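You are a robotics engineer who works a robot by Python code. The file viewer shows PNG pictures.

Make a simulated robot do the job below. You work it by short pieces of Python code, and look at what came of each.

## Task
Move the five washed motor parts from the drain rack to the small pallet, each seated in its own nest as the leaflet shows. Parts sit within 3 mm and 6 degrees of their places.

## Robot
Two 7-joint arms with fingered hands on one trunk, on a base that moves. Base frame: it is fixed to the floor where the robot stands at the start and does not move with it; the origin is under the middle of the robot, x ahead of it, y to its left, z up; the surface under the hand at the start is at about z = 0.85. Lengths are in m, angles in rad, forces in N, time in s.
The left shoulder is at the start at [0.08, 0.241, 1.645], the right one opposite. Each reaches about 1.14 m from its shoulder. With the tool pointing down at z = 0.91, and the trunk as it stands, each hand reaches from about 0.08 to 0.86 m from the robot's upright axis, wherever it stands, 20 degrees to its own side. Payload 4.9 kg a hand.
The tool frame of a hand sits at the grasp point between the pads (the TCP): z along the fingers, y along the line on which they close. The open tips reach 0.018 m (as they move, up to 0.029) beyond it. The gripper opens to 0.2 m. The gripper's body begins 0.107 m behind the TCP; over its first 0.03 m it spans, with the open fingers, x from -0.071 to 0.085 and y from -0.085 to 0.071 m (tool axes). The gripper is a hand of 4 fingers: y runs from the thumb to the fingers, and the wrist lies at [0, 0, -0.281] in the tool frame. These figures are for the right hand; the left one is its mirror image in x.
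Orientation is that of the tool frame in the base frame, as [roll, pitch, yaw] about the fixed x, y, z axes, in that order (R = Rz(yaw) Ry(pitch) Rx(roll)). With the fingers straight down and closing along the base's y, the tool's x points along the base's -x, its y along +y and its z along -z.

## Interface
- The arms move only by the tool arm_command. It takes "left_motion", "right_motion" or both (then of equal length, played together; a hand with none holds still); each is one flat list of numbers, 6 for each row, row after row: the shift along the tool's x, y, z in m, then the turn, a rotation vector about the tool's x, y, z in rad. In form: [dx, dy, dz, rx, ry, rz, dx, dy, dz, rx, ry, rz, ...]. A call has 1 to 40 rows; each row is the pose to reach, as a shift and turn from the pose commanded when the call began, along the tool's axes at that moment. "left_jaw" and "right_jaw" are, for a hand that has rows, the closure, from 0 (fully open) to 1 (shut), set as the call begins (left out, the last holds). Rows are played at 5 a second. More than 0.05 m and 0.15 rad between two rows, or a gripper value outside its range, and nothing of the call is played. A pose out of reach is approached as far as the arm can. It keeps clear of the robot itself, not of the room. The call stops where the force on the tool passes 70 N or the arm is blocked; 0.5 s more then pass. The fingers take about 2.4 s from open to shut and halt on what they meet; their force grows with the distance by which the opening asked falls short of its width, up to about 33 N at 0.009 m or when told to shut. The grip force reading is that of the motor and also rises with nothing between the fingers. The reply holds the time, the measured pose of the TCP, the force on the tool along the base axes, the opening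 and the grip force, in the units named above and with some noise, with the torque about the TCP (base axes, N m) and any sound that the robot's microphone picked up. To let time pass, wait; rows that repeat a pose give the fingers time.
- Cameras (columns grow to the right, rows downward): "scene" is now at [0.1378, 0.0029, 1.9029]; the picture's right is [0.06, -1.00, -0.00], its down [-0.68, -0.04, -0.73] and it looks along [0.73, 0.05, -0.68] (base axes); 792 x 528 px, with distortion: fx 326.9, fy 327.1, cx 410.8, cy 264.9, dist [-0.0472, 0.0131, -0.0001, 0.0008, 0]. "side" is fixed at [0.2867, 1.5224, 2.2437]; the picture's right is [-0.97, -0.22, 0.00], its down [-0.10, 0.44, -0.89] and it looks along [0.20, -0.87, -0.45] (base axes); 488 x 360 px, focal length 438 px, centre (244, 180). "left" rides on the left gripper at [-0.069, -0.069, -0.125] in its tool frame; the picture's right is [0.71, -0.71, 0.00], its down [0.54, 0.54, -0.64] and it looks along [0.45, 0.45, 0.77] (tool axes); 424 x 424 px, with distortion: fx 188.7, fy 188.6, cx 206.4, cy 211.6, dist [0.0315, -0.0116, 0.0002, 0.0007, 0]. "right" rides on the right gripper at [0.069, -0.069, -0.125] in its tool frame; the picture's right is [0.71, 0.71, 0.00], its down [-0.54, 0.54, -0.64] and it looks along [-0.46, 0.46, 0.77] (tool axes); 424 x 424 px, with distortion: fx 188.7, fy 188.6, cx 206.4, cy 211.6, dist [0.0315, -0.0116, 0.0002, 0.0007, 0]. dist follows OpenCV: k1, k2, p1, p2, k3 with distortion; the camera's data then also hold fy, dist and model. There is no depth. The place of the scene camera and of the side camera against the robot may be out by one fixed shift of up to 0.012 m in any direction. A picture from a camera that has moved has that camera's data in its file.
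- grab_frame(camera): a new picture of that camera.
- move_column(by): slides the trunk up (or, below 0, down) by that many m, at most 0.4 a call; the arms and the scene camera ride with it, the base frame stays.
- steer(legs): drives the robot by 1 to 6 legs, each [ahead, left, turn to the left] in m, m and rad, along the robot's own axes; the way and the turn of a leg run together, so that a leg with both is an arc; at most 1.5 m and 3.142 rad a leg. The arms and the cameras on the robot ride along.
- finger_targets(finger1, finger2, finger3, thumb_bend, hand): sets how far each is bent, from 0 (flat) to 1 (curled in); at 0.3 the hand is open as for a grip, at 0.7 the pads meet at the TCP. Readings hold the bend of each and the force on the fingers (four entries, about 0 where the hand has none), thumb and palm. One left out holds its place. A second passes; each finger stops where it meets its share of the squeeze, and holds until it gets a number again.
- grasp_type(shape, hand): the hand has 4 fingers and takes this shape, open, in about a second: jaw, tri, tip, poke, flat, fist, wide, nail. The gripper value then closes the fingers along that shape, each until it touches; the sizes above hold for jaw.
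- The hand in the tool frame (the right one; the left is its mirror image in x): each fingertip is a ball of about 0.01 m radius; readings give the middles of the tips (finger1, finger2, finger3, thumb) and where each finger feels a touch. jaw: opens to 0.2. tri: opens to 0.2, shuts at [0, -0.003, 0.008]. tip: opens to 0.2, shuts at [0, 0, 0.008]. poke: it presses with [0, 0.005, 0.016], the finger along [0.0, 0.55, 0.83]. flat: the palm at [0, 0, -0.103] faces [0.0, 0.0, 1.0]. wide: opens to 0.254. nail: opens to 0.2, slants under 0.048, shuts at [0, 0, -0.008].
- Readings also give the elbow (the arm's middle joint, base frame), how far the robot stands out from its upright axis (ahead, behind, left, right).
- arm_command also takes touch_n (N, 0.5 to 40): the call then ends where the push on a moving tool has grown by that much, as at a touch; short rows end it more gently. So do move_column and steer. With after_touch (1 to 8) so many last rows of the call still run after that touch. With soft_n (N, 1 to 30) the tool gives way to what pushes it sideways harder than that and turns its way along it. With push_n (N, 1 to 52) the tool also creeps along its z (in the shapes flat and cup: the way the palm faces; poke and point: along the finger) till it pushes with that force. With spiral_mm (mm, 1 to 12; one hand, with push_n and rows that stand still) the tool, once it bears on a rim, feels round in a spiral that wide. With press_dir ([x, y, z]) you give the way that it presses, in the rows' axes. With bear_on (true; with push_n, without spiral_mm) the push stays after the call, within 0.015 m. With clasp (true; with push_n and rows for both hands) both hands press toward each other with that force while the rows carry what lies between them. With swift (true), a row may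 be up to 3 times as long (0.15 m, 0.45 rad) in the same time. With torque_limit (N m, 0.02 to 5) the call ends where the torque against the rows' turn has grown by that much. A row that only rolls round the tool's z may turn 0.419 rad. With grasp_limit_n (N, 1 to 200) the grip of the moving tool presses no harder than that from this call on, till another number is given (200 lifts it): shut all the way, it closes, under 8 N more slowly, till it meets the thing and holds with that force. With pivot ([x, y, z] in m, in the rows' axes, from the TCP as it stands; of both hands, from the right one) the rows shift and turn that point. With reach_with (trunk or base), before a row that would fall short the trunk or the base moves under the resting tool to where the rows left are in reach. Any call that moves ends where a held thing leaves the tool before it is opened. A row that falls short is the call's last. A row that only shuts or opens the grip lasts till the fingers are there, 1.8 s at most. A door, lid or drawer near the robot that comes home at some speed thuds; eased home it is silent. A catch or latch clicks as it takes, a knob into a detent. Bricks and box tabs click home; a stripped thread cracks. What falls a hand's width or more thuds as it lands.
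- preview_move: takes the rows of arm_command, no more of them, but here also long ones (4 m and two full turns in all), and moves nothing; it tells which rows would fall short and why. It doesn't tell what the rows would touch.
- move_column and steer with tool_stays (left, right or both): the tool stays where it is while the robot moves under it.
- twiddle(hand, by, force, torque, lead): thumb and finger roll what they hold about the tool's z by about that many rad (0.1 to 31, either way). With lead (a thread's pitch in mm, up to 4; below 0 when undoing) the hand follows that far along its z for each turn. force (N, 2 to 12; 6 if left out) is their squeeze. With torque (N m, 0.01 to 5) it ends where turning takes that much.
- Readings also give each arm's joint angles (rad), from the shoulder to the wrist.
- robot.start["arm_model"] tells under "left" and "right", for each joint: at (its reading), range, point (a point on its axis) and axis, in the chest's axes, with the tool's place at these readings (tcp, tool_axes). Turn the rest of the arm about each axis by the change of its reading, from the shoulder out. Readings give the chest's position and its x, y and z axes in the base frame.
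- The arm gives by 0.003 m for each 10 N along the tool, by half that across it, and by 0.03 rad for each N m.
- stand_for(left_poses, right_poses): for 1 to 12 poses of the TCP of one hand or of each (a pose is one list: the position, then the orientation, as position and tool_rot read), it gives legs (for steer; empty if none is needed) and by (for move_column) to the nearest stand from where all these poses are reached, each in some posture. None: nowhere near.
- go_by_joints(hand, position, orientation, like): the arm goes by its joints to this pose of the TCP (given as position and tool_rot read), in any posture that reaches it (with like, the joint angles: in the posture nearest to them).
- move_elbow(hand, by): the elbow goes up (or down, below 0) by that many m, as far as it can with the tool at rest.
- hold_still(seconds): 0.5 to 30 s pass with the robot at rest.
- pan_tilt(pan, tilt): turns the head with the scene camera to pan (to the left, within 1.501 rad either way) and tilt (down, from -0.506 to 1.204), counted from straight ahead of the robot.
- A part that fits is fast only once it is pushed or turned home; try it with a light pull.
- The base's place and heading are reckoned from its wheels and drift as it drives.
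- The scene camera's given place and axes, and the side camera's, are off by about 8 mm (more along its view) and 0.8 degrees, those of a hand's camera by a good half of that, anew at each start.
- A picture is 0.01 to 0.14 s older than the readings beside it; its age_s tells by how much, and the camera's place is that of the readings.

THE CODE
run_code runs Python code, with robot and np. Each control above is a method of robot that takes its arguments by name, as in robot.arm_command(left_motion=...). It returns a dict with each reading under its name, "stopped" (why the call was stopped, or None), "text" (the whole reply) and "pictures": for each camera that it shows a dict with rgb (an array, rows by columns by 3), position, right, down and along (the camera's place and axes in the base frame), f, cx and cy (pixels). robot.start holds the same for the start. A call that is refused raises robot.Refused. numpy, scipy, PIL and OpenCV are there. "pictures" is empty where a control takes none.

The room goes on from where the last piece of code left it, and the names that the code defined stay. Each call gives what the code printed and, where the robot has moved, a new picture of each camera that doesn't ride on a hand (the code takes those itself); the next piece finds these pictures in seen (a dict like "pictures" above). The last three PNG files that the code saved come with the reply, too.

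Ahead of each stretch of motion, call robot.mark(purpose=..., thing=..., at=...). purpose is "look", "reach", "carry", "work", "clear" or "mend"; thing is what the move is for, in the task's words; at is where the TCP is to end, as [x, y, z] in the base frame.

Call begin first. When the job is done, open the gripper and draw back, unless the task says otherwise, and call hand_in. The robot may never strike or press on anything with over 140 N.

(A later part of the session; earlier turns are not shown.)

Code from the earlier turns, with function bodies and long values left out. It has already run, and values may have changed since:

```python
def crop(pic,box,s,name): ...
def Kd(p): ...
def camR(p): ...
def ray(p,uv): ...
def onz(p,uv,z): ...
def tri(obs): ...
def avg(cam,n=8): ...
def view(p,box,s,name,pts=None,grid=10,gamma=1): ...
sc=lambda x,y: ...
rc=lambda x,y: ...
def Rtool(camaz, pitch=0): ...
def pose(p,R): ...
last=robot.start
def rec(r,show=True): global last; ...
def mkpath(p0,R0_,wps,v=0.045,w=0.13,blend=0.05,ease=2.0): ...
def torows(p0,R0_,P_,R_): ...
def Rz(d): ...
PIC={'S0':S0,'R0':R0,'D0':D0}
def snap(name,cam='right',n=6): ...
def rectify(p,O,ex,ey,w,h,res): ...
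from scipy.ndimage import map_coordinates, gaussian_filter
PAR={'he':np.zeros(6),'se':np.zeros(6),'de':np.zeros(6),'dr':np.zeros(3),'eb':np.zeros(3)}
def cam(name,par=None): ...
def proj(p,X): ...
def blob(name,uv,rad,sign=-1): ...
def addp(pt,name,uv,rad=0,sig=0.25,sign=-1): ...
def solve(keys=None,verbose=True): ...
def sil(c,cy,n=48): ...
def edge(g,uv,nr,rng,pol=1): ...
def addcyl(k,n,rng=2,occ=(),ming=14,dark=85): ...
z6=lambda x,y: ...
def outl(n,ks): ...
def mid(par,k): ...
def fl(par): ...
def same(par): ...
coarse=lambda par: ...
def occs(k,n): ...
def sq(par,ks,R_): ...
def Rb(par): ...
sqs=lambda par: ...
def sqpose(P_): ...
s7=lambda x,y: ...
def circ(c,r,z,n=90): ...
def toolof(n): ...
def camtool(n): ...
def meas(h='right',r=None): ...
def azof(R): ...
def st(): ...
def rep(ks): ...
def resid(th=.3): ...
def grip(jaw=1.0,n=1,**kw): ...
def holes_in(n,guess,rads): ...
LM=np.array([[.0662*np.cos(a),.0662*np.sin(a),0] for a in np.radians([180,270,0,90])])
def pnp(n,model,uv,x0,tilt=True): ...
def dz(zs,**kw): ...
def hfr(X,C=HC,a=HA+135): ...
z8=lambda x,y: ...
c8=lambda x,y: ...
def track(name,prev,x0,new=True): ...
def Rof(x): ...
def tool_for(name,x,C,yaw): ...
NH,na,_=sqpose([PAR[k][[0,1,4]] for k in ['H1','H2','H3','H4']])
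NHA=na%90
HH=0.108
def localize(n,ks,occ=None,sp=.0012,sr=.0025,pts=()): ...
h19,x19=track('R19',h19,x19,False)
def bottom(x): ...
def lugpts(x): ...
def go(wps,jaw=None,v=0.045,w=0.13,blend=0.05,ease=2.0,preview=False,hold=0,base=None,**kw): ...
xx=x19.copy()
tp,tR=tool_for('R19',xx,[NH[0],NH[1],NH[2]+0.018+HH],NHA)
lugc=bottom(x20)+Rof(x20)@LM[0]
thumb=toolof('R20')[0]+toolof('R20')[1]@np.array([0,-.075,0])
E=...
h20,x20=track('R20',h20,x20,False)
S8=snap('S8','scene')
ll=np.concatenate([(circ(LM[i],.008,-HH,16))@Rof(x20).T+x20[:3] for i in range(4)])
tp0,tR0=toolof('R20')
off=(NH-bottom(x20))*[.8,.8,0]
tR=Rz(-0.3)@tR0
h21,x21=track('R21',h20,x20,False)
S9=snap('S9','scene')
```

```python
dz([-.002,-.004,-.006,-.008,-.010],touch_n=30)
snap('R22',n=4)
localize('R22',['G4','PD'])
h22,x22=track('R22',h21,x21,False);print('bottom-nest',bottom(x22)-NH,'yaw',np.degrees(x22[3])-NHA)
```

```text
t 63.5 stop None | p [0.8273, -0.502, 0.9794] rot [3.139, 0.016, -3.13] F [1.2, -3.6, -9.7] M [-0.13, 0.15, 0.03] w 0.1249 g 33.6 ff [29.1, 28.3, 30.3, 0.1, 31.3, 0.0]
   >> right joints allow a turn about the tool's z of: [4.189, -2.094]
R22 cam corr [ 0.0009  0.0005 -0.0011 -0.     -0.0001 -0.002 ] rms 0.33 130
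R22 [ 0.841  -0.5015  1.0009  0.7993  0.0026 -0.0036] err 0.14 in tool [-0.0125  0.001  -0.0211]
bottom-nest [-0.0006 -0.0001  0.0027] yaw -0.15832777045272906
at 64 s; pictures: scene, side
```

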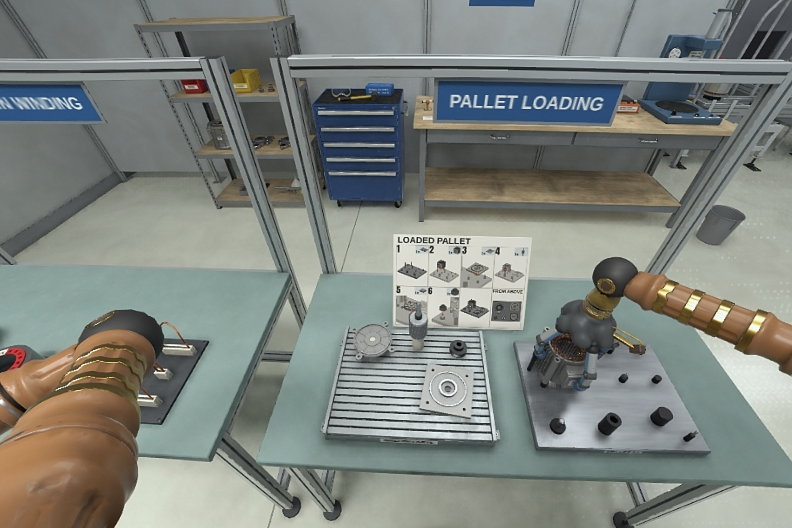

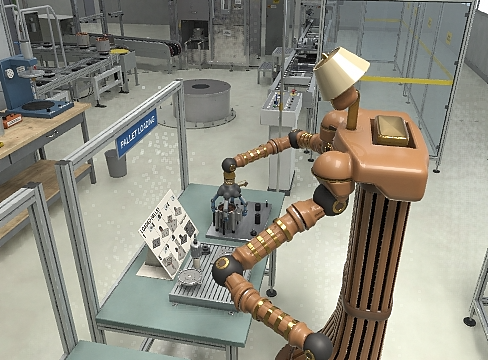

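```python
robot.mark(purpose='clear',thing='stator housing',at=[0.827,-0.502,1.045])
grip(0.08)
snap('R23',n=4);localize('R23',['G4','PD'])
h23,x23=track('R23',h22,x22,False);print('bottom-nest',bottom(x23)-NH,'yaw',np.degrees(x23[3])-NHA)
FC,fa,_=sqpose([PAR[k] for k in ['F1','F2','F3','F4']]);FA=fa%90;print(FC,FA)
if last['right_width']>0.175:
    p,R=meas()
    robot.mark(purpose='reach',thing='square flange',at=[FC[0],FC[1],0.955])
    go([(p+[0,0,.085],R),([FC[0]+.005,FC[1]-.04,1.06],Rtool(180+FA)),([FC[0],FC[1],0.955],None)],blend=.04,v=.04)
    st();snap('R24')
    view(PIC['R24'],(0,0,424,330),3,'a.png',pts=proj(cam('R24'),[PAR[k] for k in ['F1','F2','F3','F4']]),grid=20)
    snap('S10','scene');view(PIC['S10'],(505,300,715,460),6,'b.png')
```

```text
t 67.0 stop None | p [0.8273, -0.5023, 0.98] rot [3.137, 0.015, -3.13] F [-0.9, -0.1, -0.3] M [0.02, 0.01, 0.0] w 0.1854 g 0.1 ff [0.0, 0.1, 0.1, 0.0, 0.0, 0.1]
   >> right joints allow a turn about the tool's z of: [4.189, -2.094]
R23 cam corr [ 0.001   0.0008 -0.0008  0.0008  0.0001 -0.0018] rms 0.32 112
R23 [ 0.8411 -0.5017  1.0009  0.8016  0.0071 -0.0038] err 0.15 in tool [-0.0123  0.0007 -0.0201]
bottom-nest [-0.0005  0.0001  0.0027] yaw -0.021259397711382633
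[ 0.7553 -0.1899  0.9004] 37.286814589948165
t 70.3 stop None | p [0.7553, -0.1886, 0.9419] rot [-3.139, 0.0, 3.007] F [0.0, 0.3, -1.0] M [0.04, -0.01, -0.01] w 0.1854 g 0.1 ff [0.0, 0.1, 0.1, 0.1, 0.0, 0.0]
   >> right joints allow a turn about the tool's z of: [3.491, -3.142]
tool [ 0.7541 -0.1887  0.9419] camaz 217.33 zaxis [ 0.0003 -0.0022 -1.    ]
at 70 s; pictures: scene, side, a.png, b.png
```

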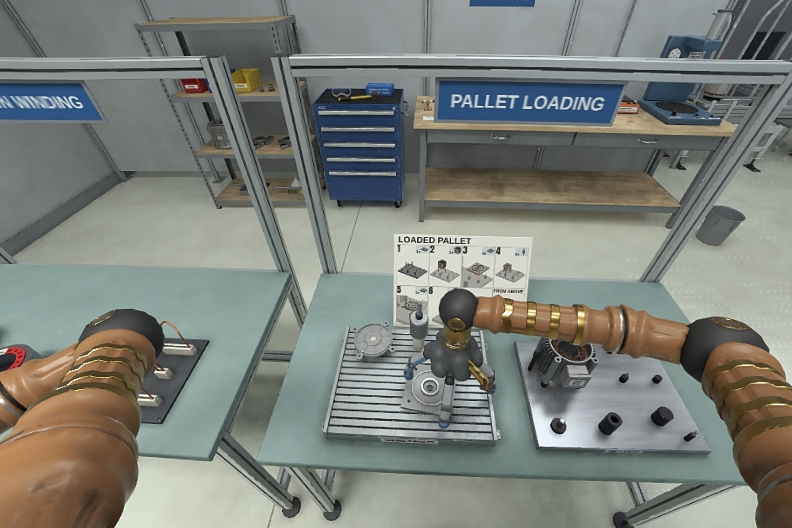

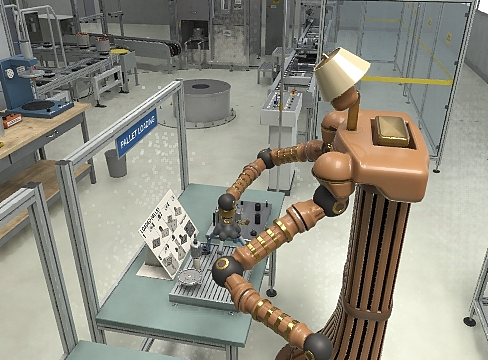

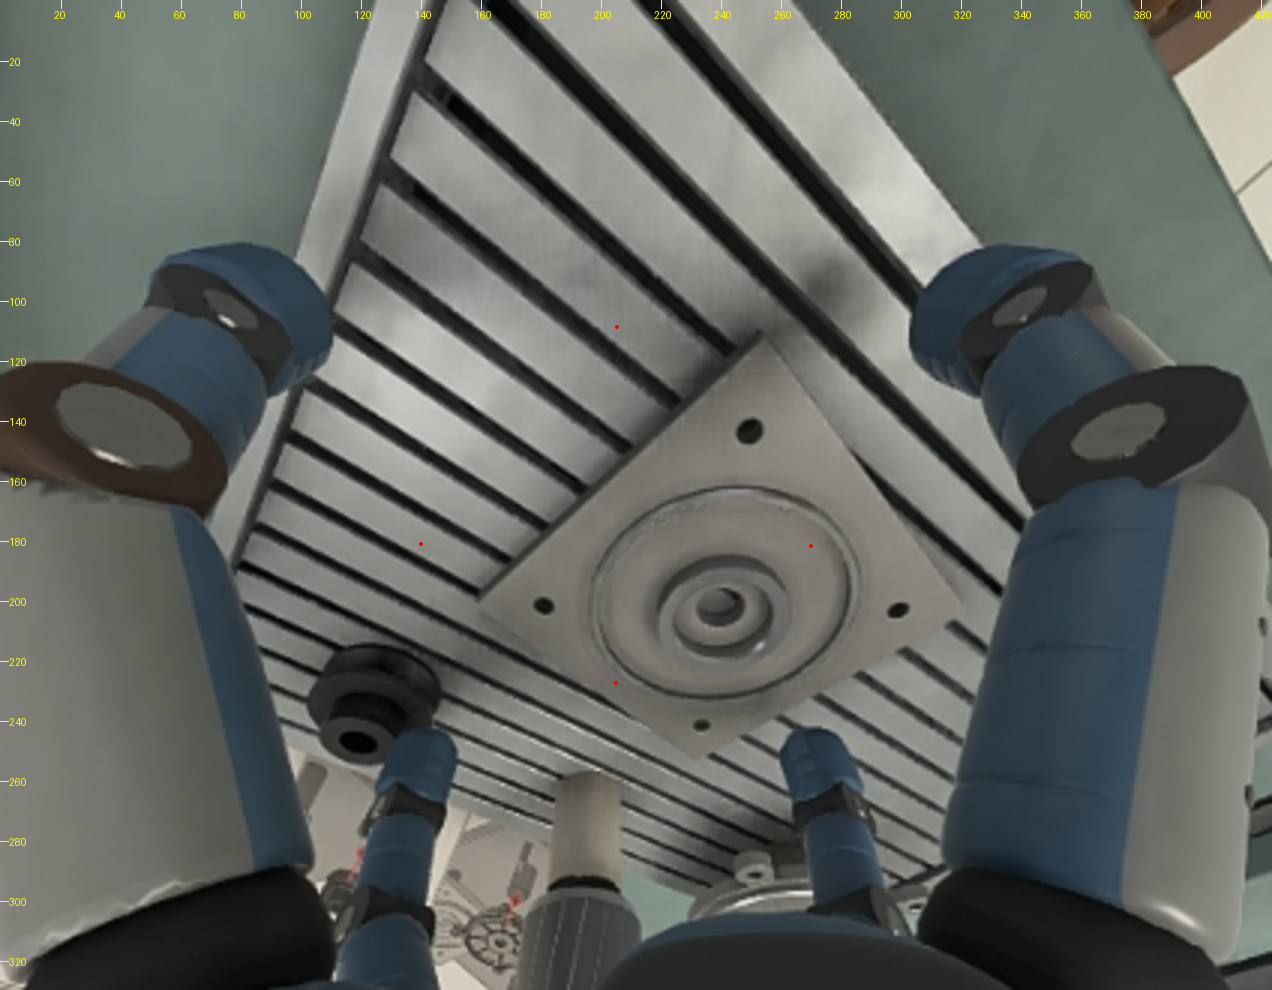

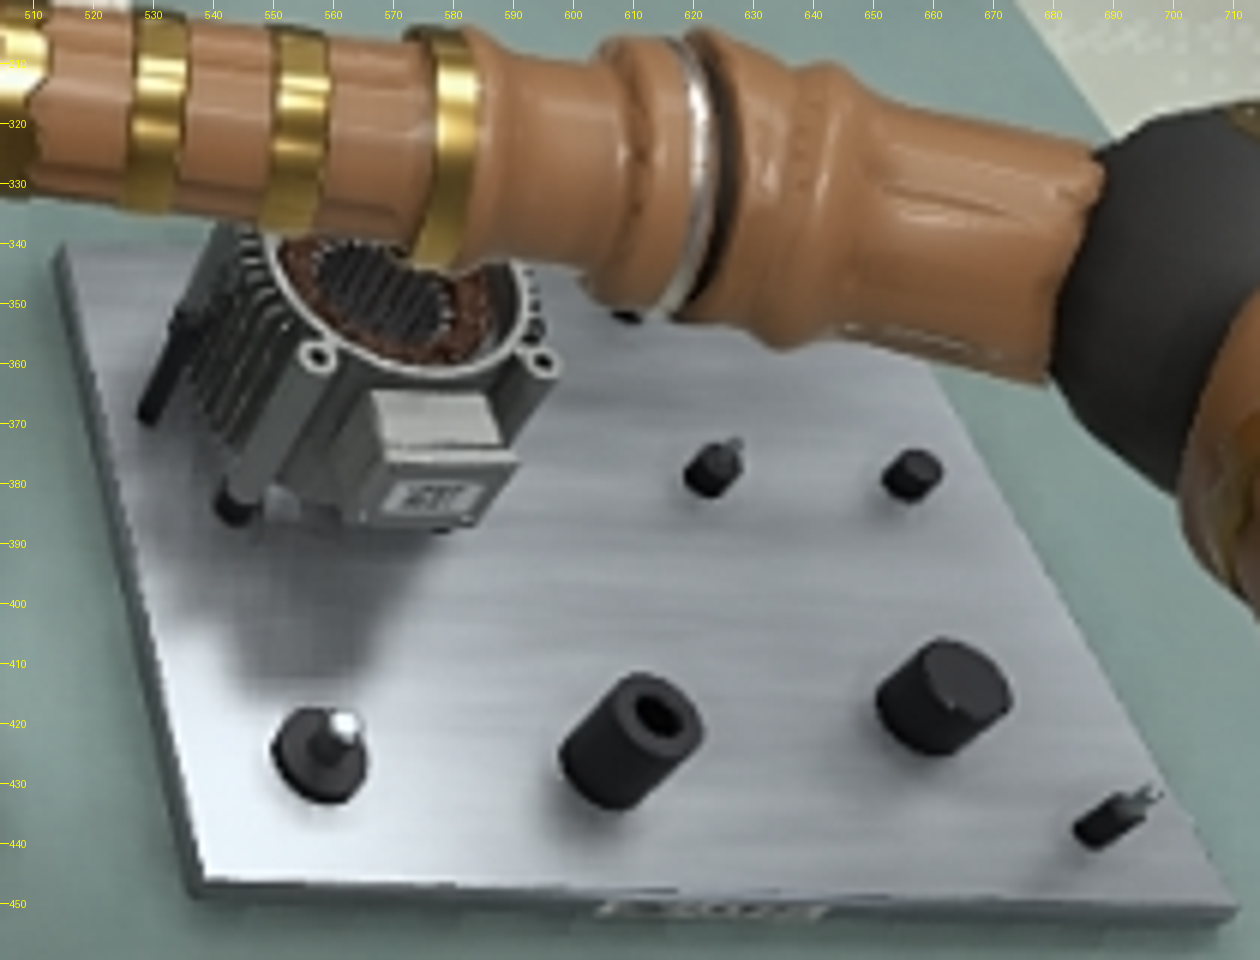

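```python
print(last['text'])
hF=holes_in('R24',[(249,143),(180.5,201.3),(233,241),(298.5,202.7)],[7,6,5,6])
xF,e=pnp('R24',LM,hF,np.r_[.76,-.13,.9,np.radians(FA),0,0]);print(xF,e,np.degrees(xF[3]))
xF,e=pnp('R24',LM,hF,xF,tilt=False);print(xF,e,np.degrees(xF[3]))
print('pulley top',tri([(cam('R4'),(138.7,240.7)),(cam('S3'),(458.3,344)),(cam('R1'),(267.7,220.3))]), 'now',proj(cam('R24'),tri([(cam('R4'),(138.7,240.7)),(cam('S3'),(458.3,344)),(cam('R1'),(267.7,220.3))])[0]))
view(PIC['S10'],(315,300,505,455),6,'a.png');view(PIC['S9'],(315,300,505,455),6,'b.png');view(PIC['R24'],(150,95,330,265),7,'c.png',gamma=.8)
```

```text
t: 70.3
left_position: [0.2767, 0.6227, 0.9872]
left_tool_rot: [3.139, -0.006, -2.093]
left_wrist_force: [0.5, -0.1, -0.6]
left_moment: [0.01, -0.01, -0.02]
left_width: 0.1999
left_grip_force: 0.0
left_shape: jaw
left_bend: [0.3, 0.3, 0.3, 0.3]
left_finger forces: [0.1, 0.1, 0.0, 0.0, 0.0, 0.0]
left_fingertips: [[-0.1106, -0.0007, 0.0073], [-0.0002, 0.1105, 0.0087], [0.1096, -0.0004, 0.0084], [-0.0003, -0.1096, 0.0082]]
left_joint angles: [0.567, 1.161, 1.735, 1.97, -1.133, -1.588, 0.049]
left_elbow: [0.6035, 0.3649, 1.2775]
right_position: [0.7553, -0.1886, 0.9419]
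right_tool_rot: [-3.139, 0.0, 3.007]
right_wrist_force: [0.0, 0.3, -1.0]
right_moment: [0.04, -0.01, -0.01]
right_width: 0.1854
right_grip_force: 0.1
right_shape: jaw
right_bend: [0.33, 0.33, 0.33, 0.33]
right_finger forces: [0.0, 0.1, 0.1, 0.1, 0.0, 0.0]
right_fingertips: [[0.1017, -0.0003, 0.0082], [0.0002, 0.1007, 0.0081], [-0.1023, 0.0001, 0.0081], [-0.0004, -0.1016, 0.0074]]
right_joint angles: [0.642, 1.18, -1.845, 1.93, 1.101, -1.47, -0.068]
right_elbow: [0.6306, -0.5851, 1.2864]
right joints allow a turn about the tool's z of: [3.491, -3.142]
trunk travel left (down, up): [-0.482, 0.358]
robot x, y, heading: [0.1999, -0.1255, 0.002]
stands out: [0.673, 0.3, 0.86, 0.521]
chest position: [0.2043, -0.127, 1.4637]
chest axes: [[1.0, 0.0015, -0.0036], [-0.0015, 1.0, -0.0015], [0.0036, 0.0015, 1.0]]
head pan, tilt: [0.061, 0.742]
[ 0.7539 -0.1418  0.8989  0.6424  0.0099 -0.0025] 0.07173900727758564 36.80402562812463
[ 0.7537 -0.1421  0.8993  0.6417  0.     -0.    ] 0.2385037485727537 36.76928802344447
pulley top (array([ 0.8809, -0.2229,  0.9208]), [array([ 0.0266, -0.1618]), array([0.1381, 0.1565]), array([-0.0645,  0.2454])]) now [[119.7461 247.2362]]
at 70 s; pictures: a.png, b.png, c.png
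```

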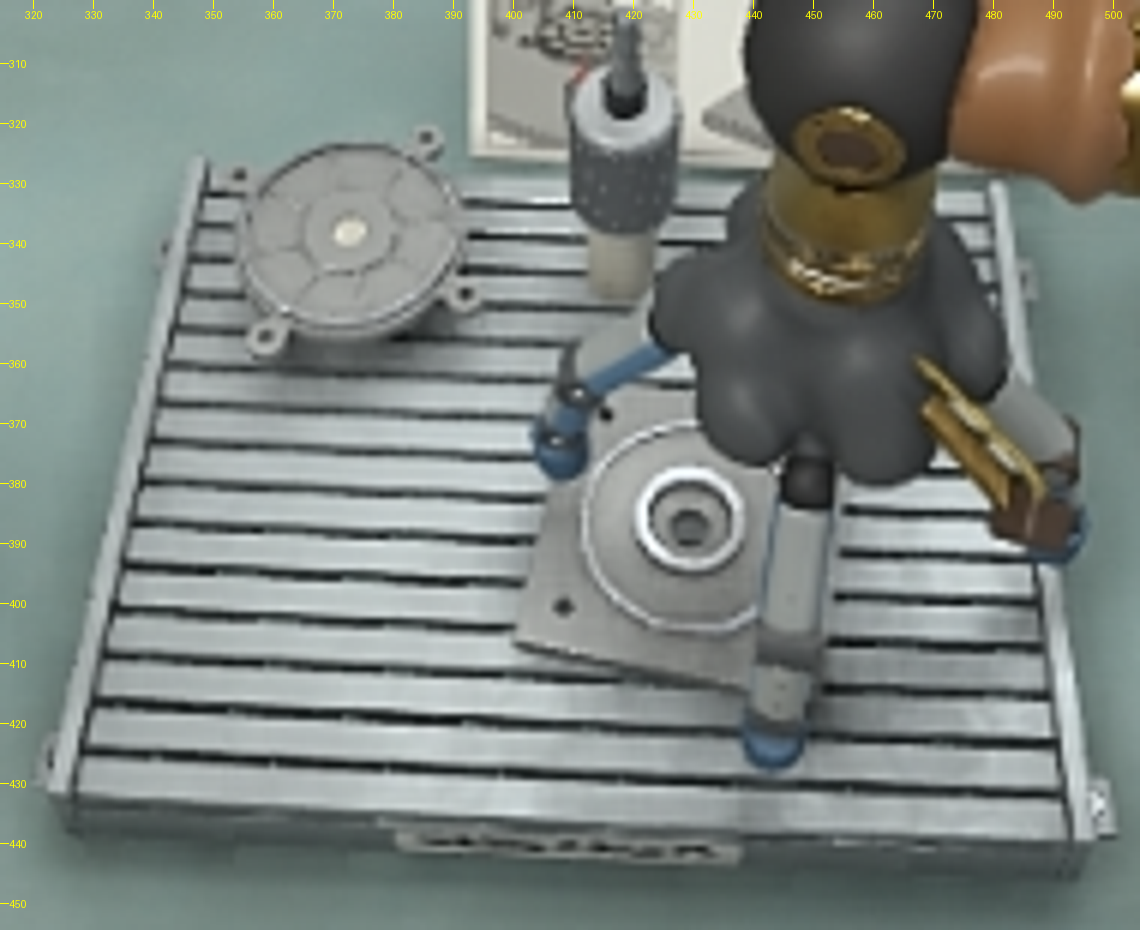

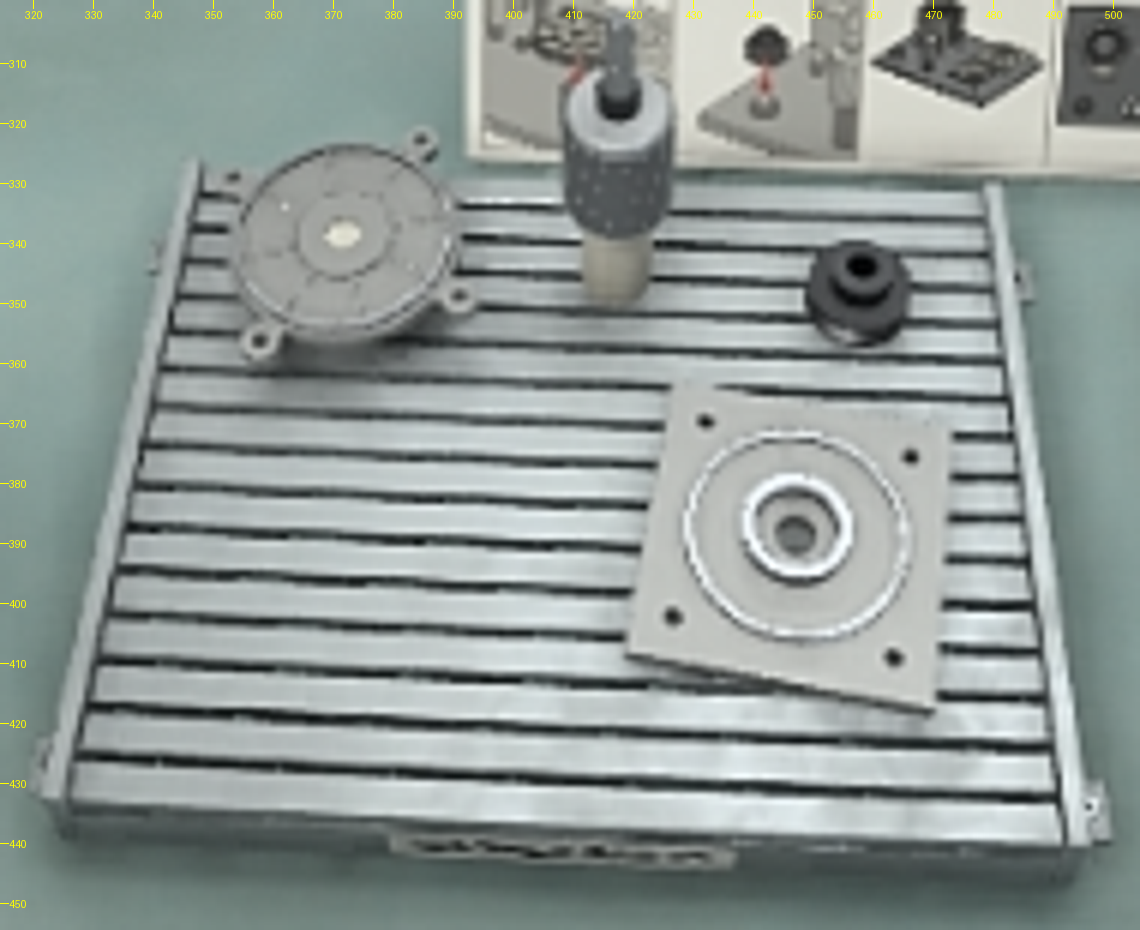

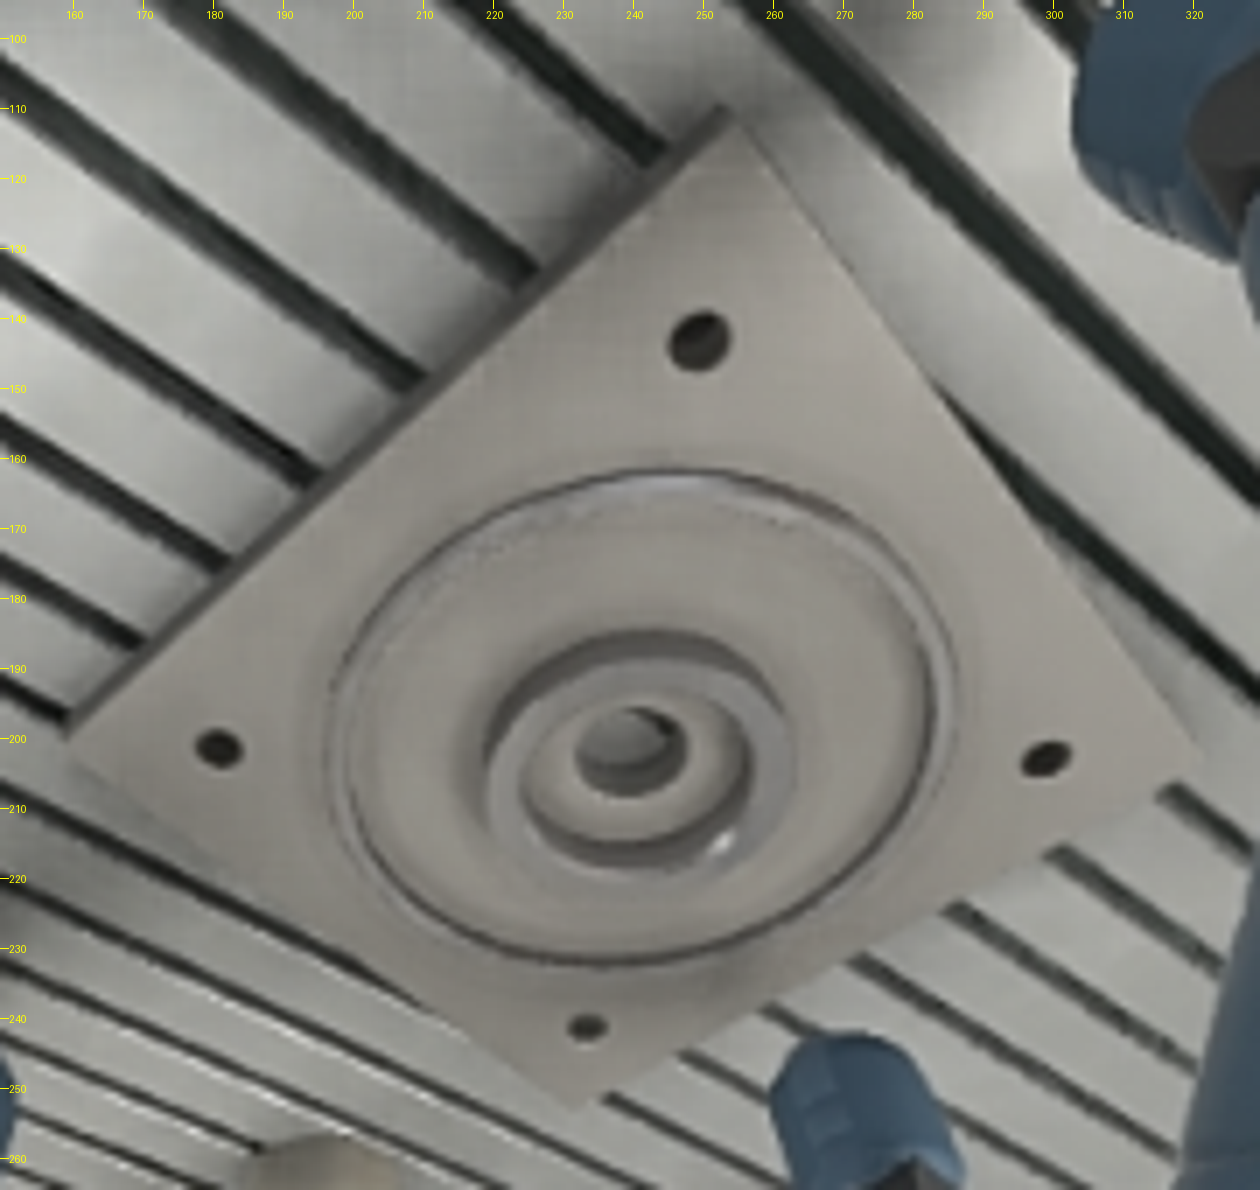

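```python
c=cam('R24')
cor=onz(c,[(254.5,111.5),(159,200.3),(232,253),(320.7,203.3)],xF[2]);print((cor-xF[:3])@Rz(np.degrees(xF[3])-45))
RT,e=tri([(cam('R4'),(179,310)),(cam('S0'),sc(353,260)),(cam('R0'),rc(659,877))]);print('rotor top',RT,e)
FC2=xF[:3].copy();FA2=np.degrees(xF[3])
robot.mark(purpose='reach',thing='square flange',at=[FC2[0],FC2[1],0.905])
go([([FC2[0],FC2[1]-.004,0.938],Rtool(180+FA2)),([FC2[0],FC2[1],0.922],None)],jaw=0.22,v=.02,ease=1.5,blend=.012)
p,R=st()
go([([FC2[0],FC2[1],0.899],Rtool(180+FA2))],v=.003,ease=0,touch_n=4)
st();snap('R25');print(last['right_fingertips'],last.get('right_touch'))
view(PIC['R25'],(0,0,424,330),3,'a.png',pts=proj(cam('R25'),LM@Rof(xF).T+xF[:3]),grid=20)
```

```text
[[-0.0645 -0.065   0.    ]
 [ 0.0626 -0.0648  0.    ]
 [ 0.0644  0.0656  0.    ]
 [-0.0637  0.0645  0.    ]]
rotor top [ 0.8882 -0.1061  1.0845] [array([0.9507, 0.5104]), array([ 0.5817, -0.6175]), array([ 0.6217, -0.8997])]
t 71.9 stop None | p [0.7568, -0.1403, 0.9222] rot [3.139, 0.004, 2.997] F [0.3, 0.0, -0.2] M [0.02, 0.03, 0.03] w 0.1545 g 0.0 ff [0.0, 0.0, 0.0, 0.0, 0.1, 0.1]
   >> right joints allow a turn about the tool's z of: [3.491, -3.142]
tool [ 0.756  -0.141   0.9225] camaz 216.60 zaxis [ 0.0041  0.0014 -1.    ]
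t 73.6 stop stopped in row 6 (right hand): the force on the tool changed by as much as was asked; the commanded pose now lies on the row's line, as far along as the tool got | p [0.7546, -0.1423, 0.9092] rot [3.139, 0.002, 2.997] F [0.1, -0.4, 0.2] M [0.0, 0.04, -0.03] w 0.155 g 0.1 ff [0.2, 0.1, 0.0, 0.1, 0.0, 0.0]
   >> right joints allow a turn about the tool's z of: [3.665, -3.142]
   >> stopped in row 6 (right hand): the force on the tool changed by as much as was asked; the commanded pose now lies on the row's line, as far along as the tool got
tool [ 0.7534 -0.1424  0.9099] camaz 216.71 zaxis [ 0.0018  0.0013 -1.    ]
[[0.088, -0.0005, 0.0081], [-0.0008, 0.0876, 0.0084], [-0.0878, 0.0002, 0.0083], [0.0, -0.0886, 0.008]] None
at 74 s; pictures: scene, side, a.png
```

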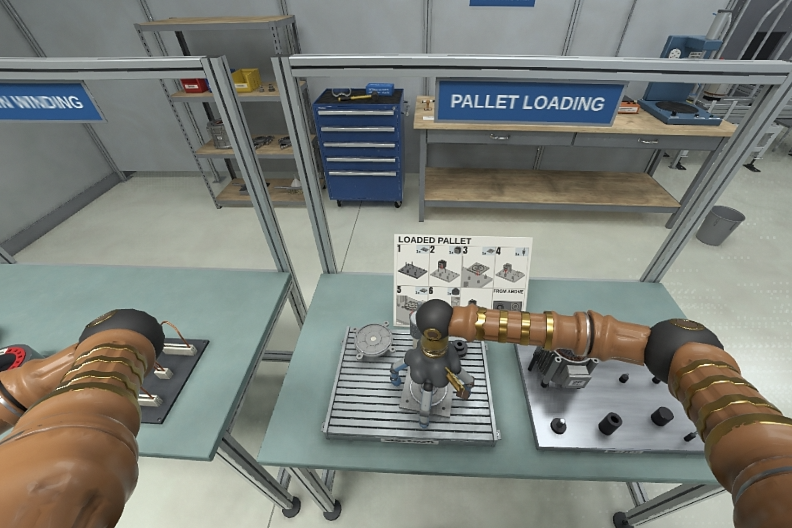

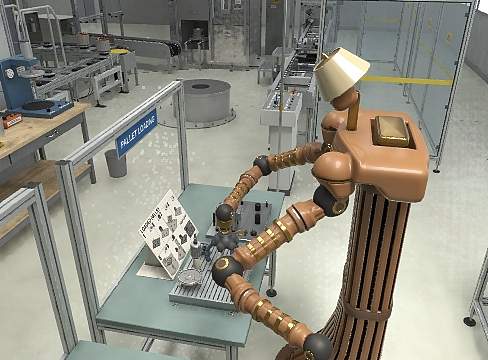

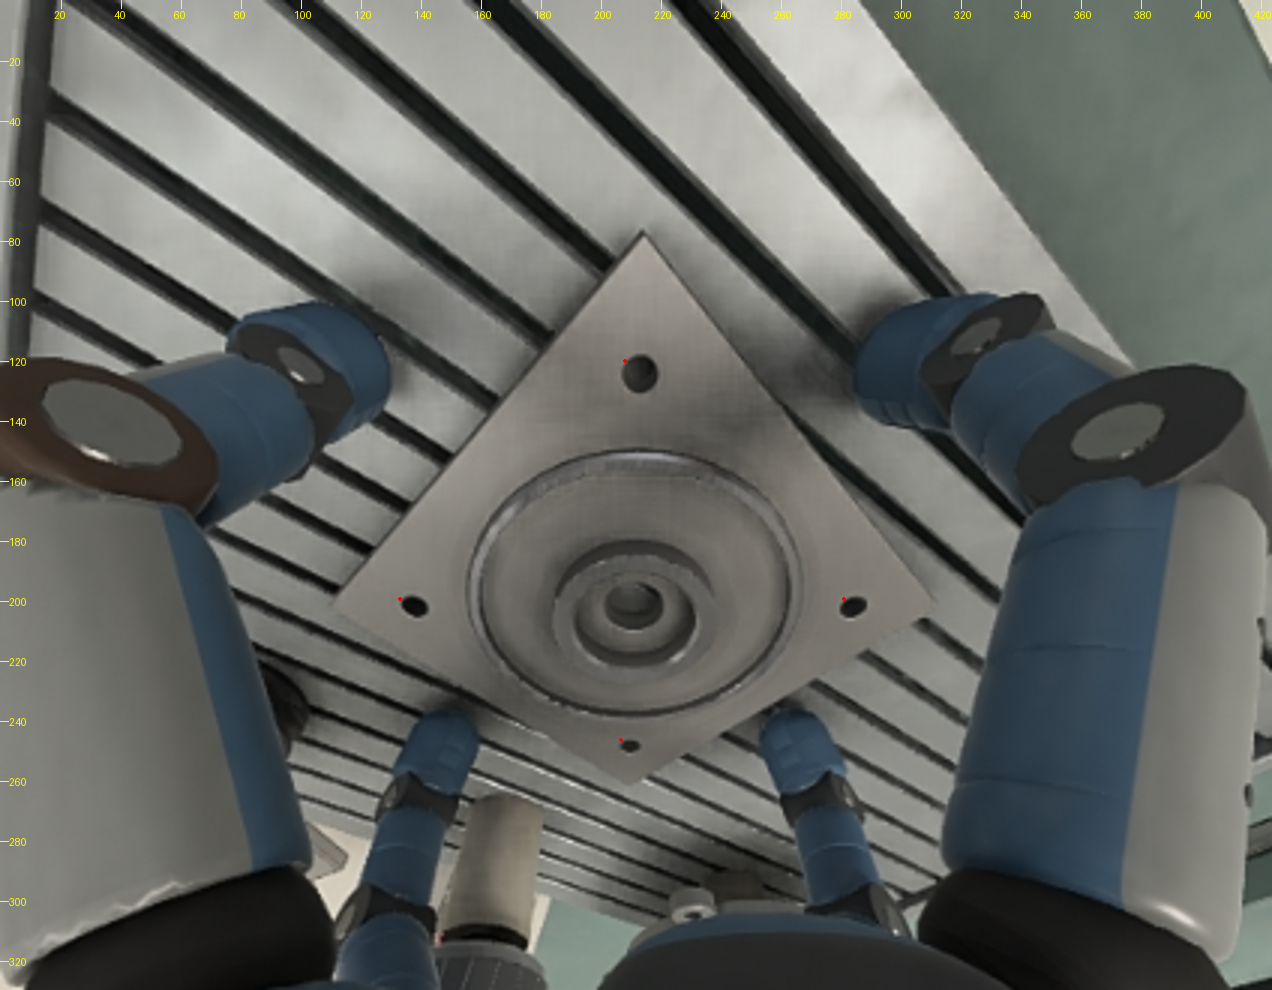

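```python
hF=holes_in('R25',[(212.3,124),(137.7,201.3),(209.3,248),(283.3,201.7)],[9,6,5,6])
xF,e=pnp('R25',LM,hF,xF,tilt=False);print(xF,e,np.degrees(xF[3]))
def prof(n,z,x0,x1,y0,y1):
    xs=np.arange(x0,x1,.00025);ys=np.linspace(y0,y1,15);X,Y=np.meshgrid(xs,ys);X=X-0.017*(Y+0.2)
    c=cam(n);uv=proj(c,np.c_[X.ravel(),Y.ravel(),np.full(X.size,z)])
    return xs,map_coordinates(c['_g'],[uv[:,1],uv[:,0]],order=1).reshape(X.shape).mean(0)
from scipy.signal import find_peaks
for n,bx_ in [('R25',(.64,.70,-.235,-.215)),('R24',(.64,.78,-.275,-.24)),('R4',(.64,.69,-.17,-.11)),('R8',(.64,.69,-.13,-.09)),('S3',(.64,.80,-.29,-.27)),('R1',(.72,.86,-.285,-.27))]:
    for z in (.885,.892):
        xs,I=prof(n,z,*bx_);I=gaussian_filter(I,3);pk,_=find_peaks(-I,prominence=15);print(n,z,xs[pk].round(4))
# plate thickness from the visible side face
c=cam('R24');xo=np.r_[0.7537,-0.1421,0.8993]
sqp=lambda z:np.array([[t,-.0645,z] for t in np.linspace(-.0645,.0645,12)])@Rz(36.77-45).T+xo
view(PIC['R24'],(190,100,270,180),14,'a.png',pts=proj(c,np.r_[sqp(0),sqp(-.008),sqp(-.012)]))
view(PIC['R25'],(230,80,340,170),11,'b.png',pts=proj(camtool('R25'),last['right_fingertips']),gamma=.7)
```

```text
[ 0.7536 -0.1375  0.8995  0.6378 -0.     -0.    ] 0.2062178836558246 36.54162599325263
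R25 0.885 [0.6705 0.6907]
R25 0.892 [0.6707 0.6897]
R24 0.885 [0.6505 0.6707 0.6905 0.7107 0.7312 0.7517 0.7722]
R24 0.892 [0.6512 0.6707 0.69   0.7092 0.729  0.7487 0.7685]
R4 0.885 [0.6527 0.673 ]
R4 0.892 [0.6517 0.6715]
R8 0.885 [0.6515 0.6717]
R8 0.892 [0.6505 0.6702]
S3 0.885 [0.6532 0.6737 0.693  0.7132 0.733  0.7537 0.7735 0.7937]
S3 0.892 [0.6505 0.671  0.69   0.71   0.7297 0.7502 0.7697 0.79  ]
R1 0.885 [0.7315 0.7517 0.7717 0.7922 0.8127 0.8327 0.853 ]
R1 0.892 [0.7312 0.7515 0.7712 0.7912 0.8112 0.8312 0.8515]
at 74 s; pictures: a.png, b.png
```

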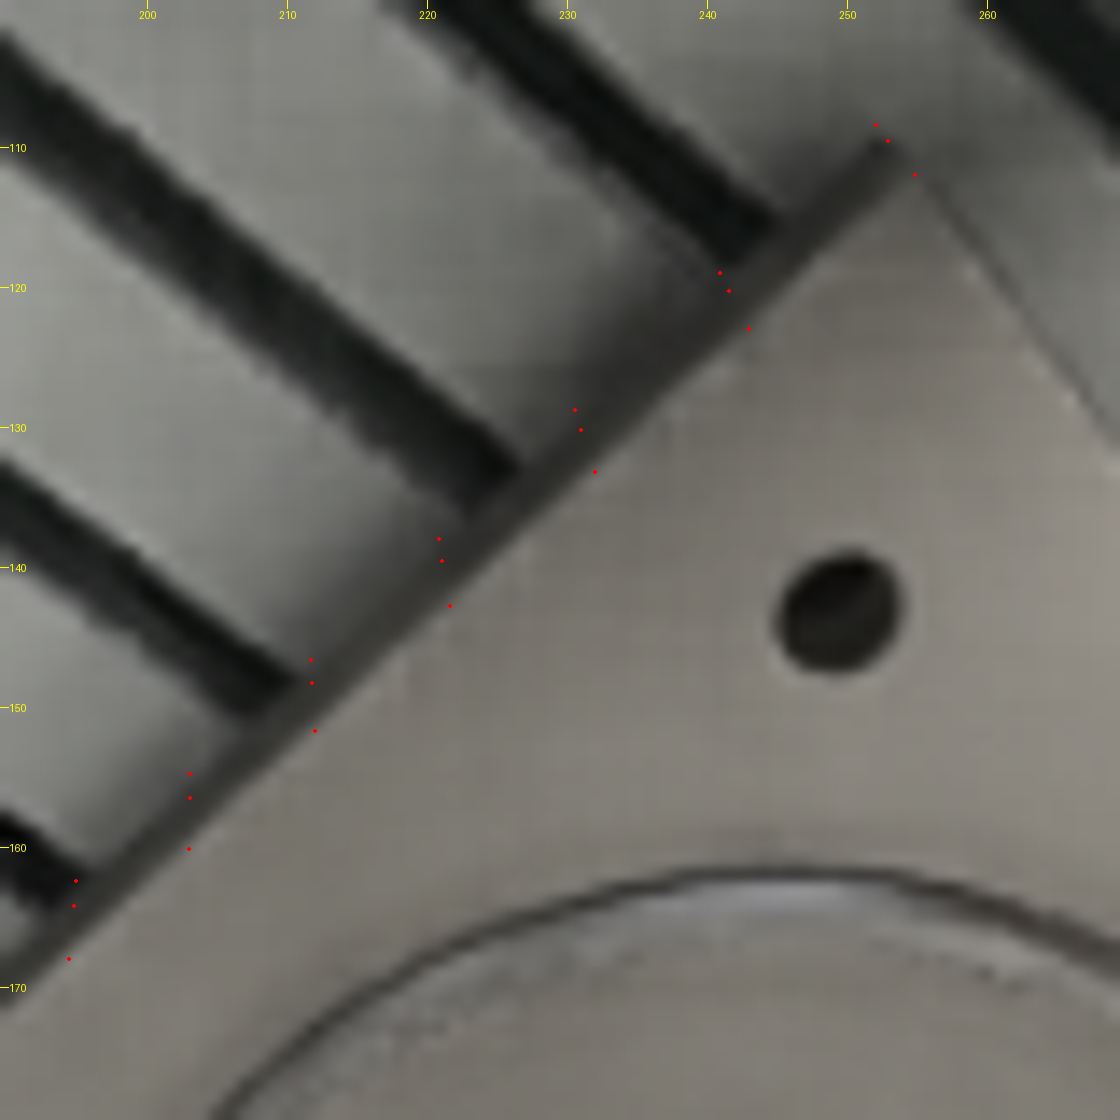

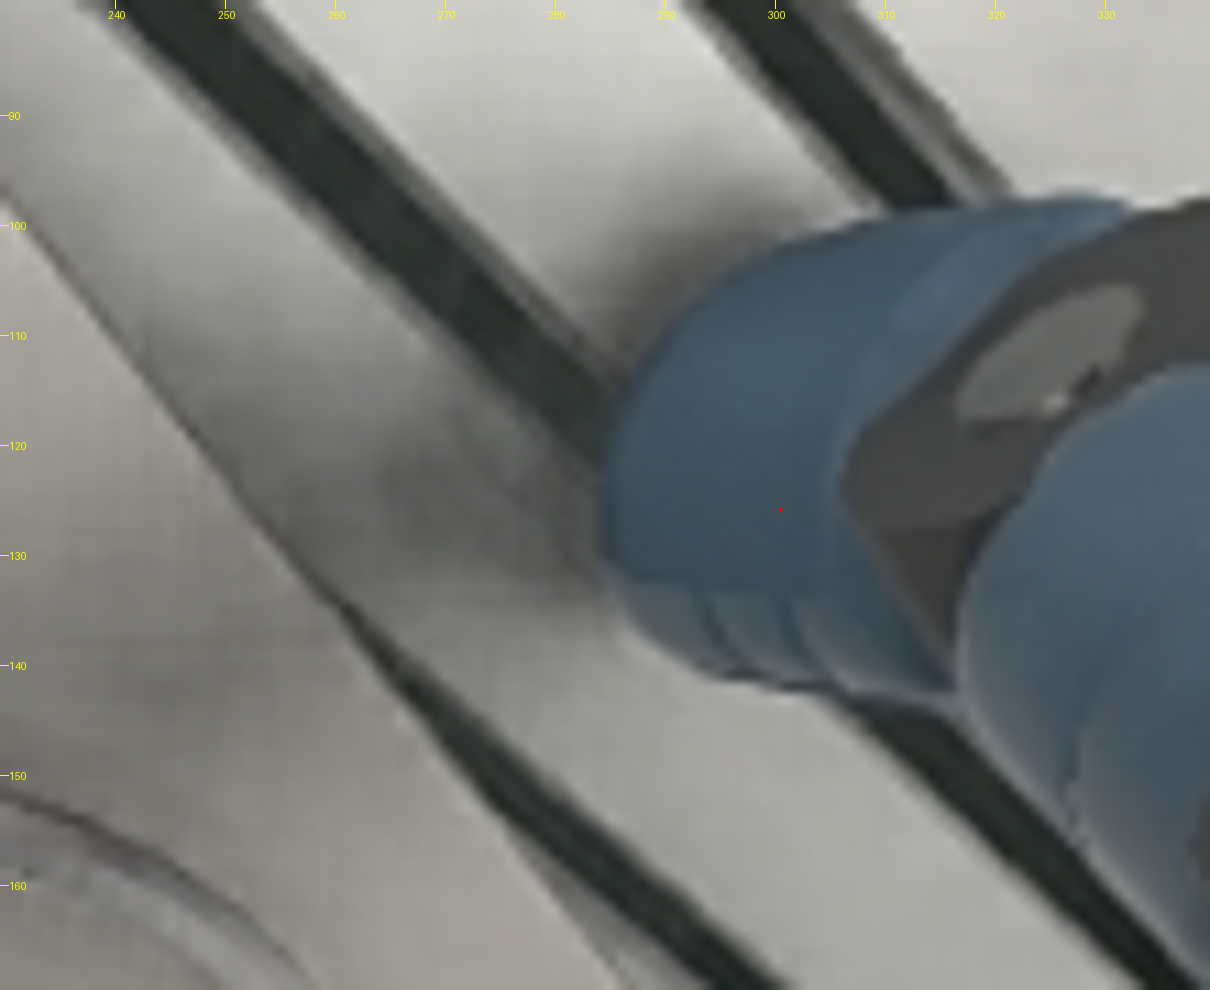

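```python
p,R=meas(); d=np.r_[xF[:2]-p[:2],0]
robot.mark(purpose='reach',thing='square flange',at=[xF[0],xF[1],0.907])
rows=np.array([np.r_[R.T@(d*f),0,0,0] for f in (.5,1,1,1)])
rec(robot.arm_command(right_motion=rows.ravel().tolist(),push_n=8)); print(last['right_fingertips'],last.get('right_touch'))
st()
grip(1.0,grasp_limit_n=16,push_n=8); print(last['right_fingertips'],last.get('right_touch'))
st();snap('R26')
RADS=[9,6,5,6]
h26,x26=track('R26',proj(cam('R26'),LM@Rof(xF).T+xF[:3]),xF,False)
view(PIC['R26'],(0,0,424,330),3,'a.png',pts=h26,grid=20)
```

```text
t 74.9 stop None | p [0.7556, -0.137, 0.9082] rot [-3.141, -0.001, 2.999] F [-1.1, -3.2, 8.8] M [-0.01, -0.04, 0.0] w 0.1566 g 0.2 ff [4.4, 0.0, 4.9, 0.1, 0.0, 0.0]
   >> right joints allow a turn about the tool's z of: [3.665, -3.142]
[[0.0883, -0.0009, 0.0071], [-0.0008, 0.0876, 0.0084], [-0.0872, -0.0009, 0.0078], [0.0, -0.0886, 0.008]] [[0.0919, 0.002, 0.0189], None, [-0.0917, 0.0026, 0.0188], None]
tool [ 0.7548 -0.1379  0.9087] camaz 216.80 zaxis [-0.0017 -0.0003 -1.    ]
t 76.8 stop None | p [0.7546, -0.1375, 0.9108] rot [3.137, -0.001, 2.998] F [-1.1, -0.6, 7.7] M [0.15, 0.05, 0.02] w 0.1289 g 0.0 ff [2.8, 2.9, 2.4, 0.0, 1.8, 0.0]
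   >> right joints allow a turn about the tool's z of: [3.665, -3.142]
[[0.075, 0.0002, 0.0073], [0.0012, 0.0739, 0.0086], [-0.076, -0.0004, 0.0071], [-0.0001, -0.0739, 0.0075]] [[0.0754, -0.0025, 0.0178], [-0.0006, 0.0734, 0.0175], [-0.0777, -0.0022, 0.0186], [-0.0007, -0.0656, 0.0093]]
tool [ 0.7557 -0.1374  0.91  ] camaz 216.75 zaxis [ 0.0016  0.0047 -1.    ]
R26 [ 0.7557 -0.1381  0.899   0.6365  0.0015 -0.0086] err 0.06 in tool [-0.0001 -0.0007  0.011 ]
at 77 s; pictures: scene, side, a.png
```

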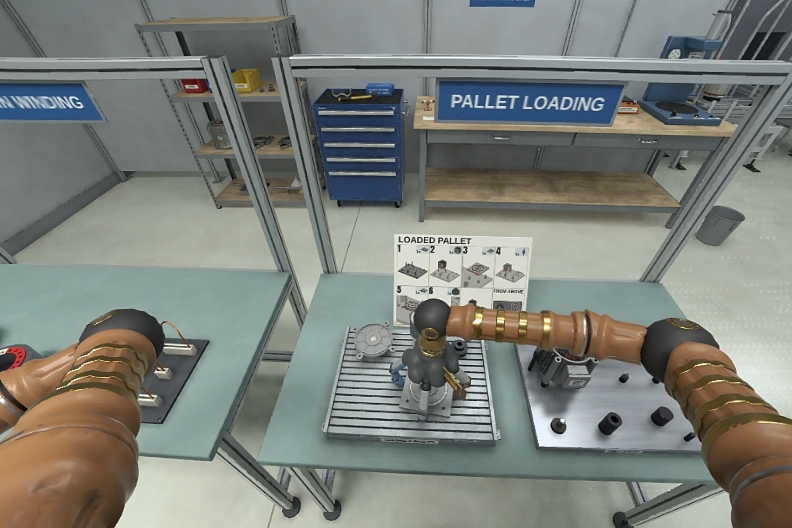

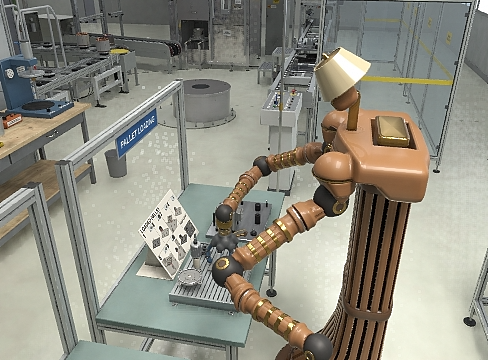

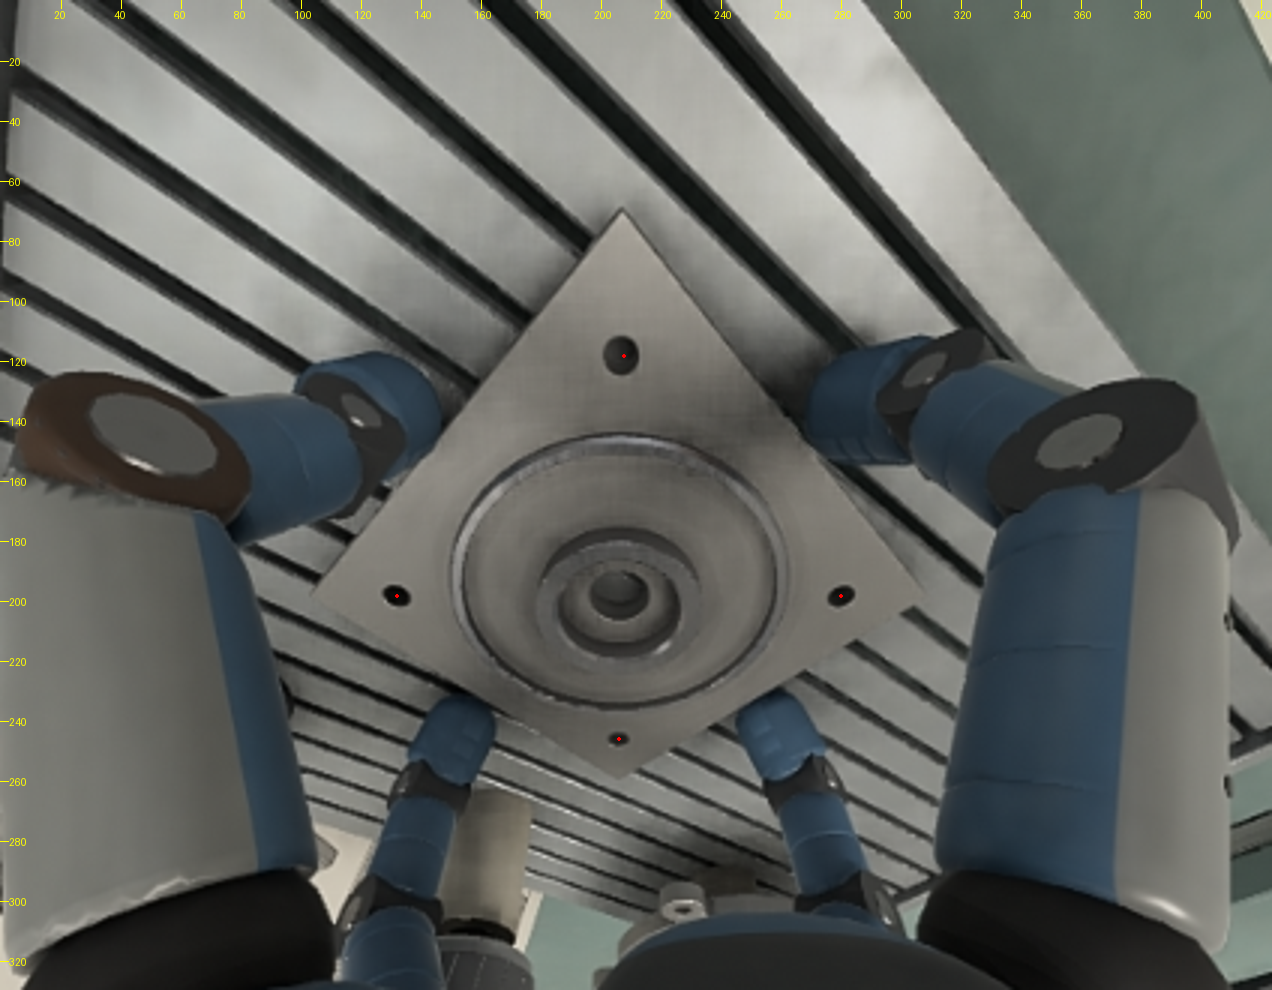

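```python
rec(robot.arm_command(right_motion=[0.]*6*5,push_n=20)); print(last['right_fingertips'],last.get('right_touch'),last.get('right_mean force'))
st();h27,x27=track('R27',h26,x26)
```

```text
t 78.0 stop None | p [0.7562, -0.1355, 0.9081] rot [3.137, -0.001, 2.998] F [-0.7, -1.5, 20.4] M [0.1, 0.05, 0.05] w 0.124 g 15.5 ff [18.0, 15.1, 18.2, 0.0, 15.4, 0.0]
   >> right joints allow a turn about the tool's z of: [3.665, -3.142]
[[0.0733, -0.0006, 0.0065], [-0.0006, 0.0713, 0.0078], [-0.0712, -0.0009, 0.0069], [-0.0003, -0.0734, 0.0078]] [[0.0695, -0.0008, 0.0134], [0.0007, 0.0665, 0.0105], [-0.0666, -0.001, 0.0118], [0.0002, -0.0676, 0.0101]] [-0.33, -0.86, 17.74]
tool [ 0.7549 -0.136   0.9095] camaz 216.86 zaxis [ 0.001   0.0059 -1.    ]
R27 [ 0.7543 -0.1368  0.8988  0.6373 -0.0001 -0.0072] err 0.04 in tool [ 0.0006 -0.001   0.0108]
at 78 s; pictures: scene, side
```

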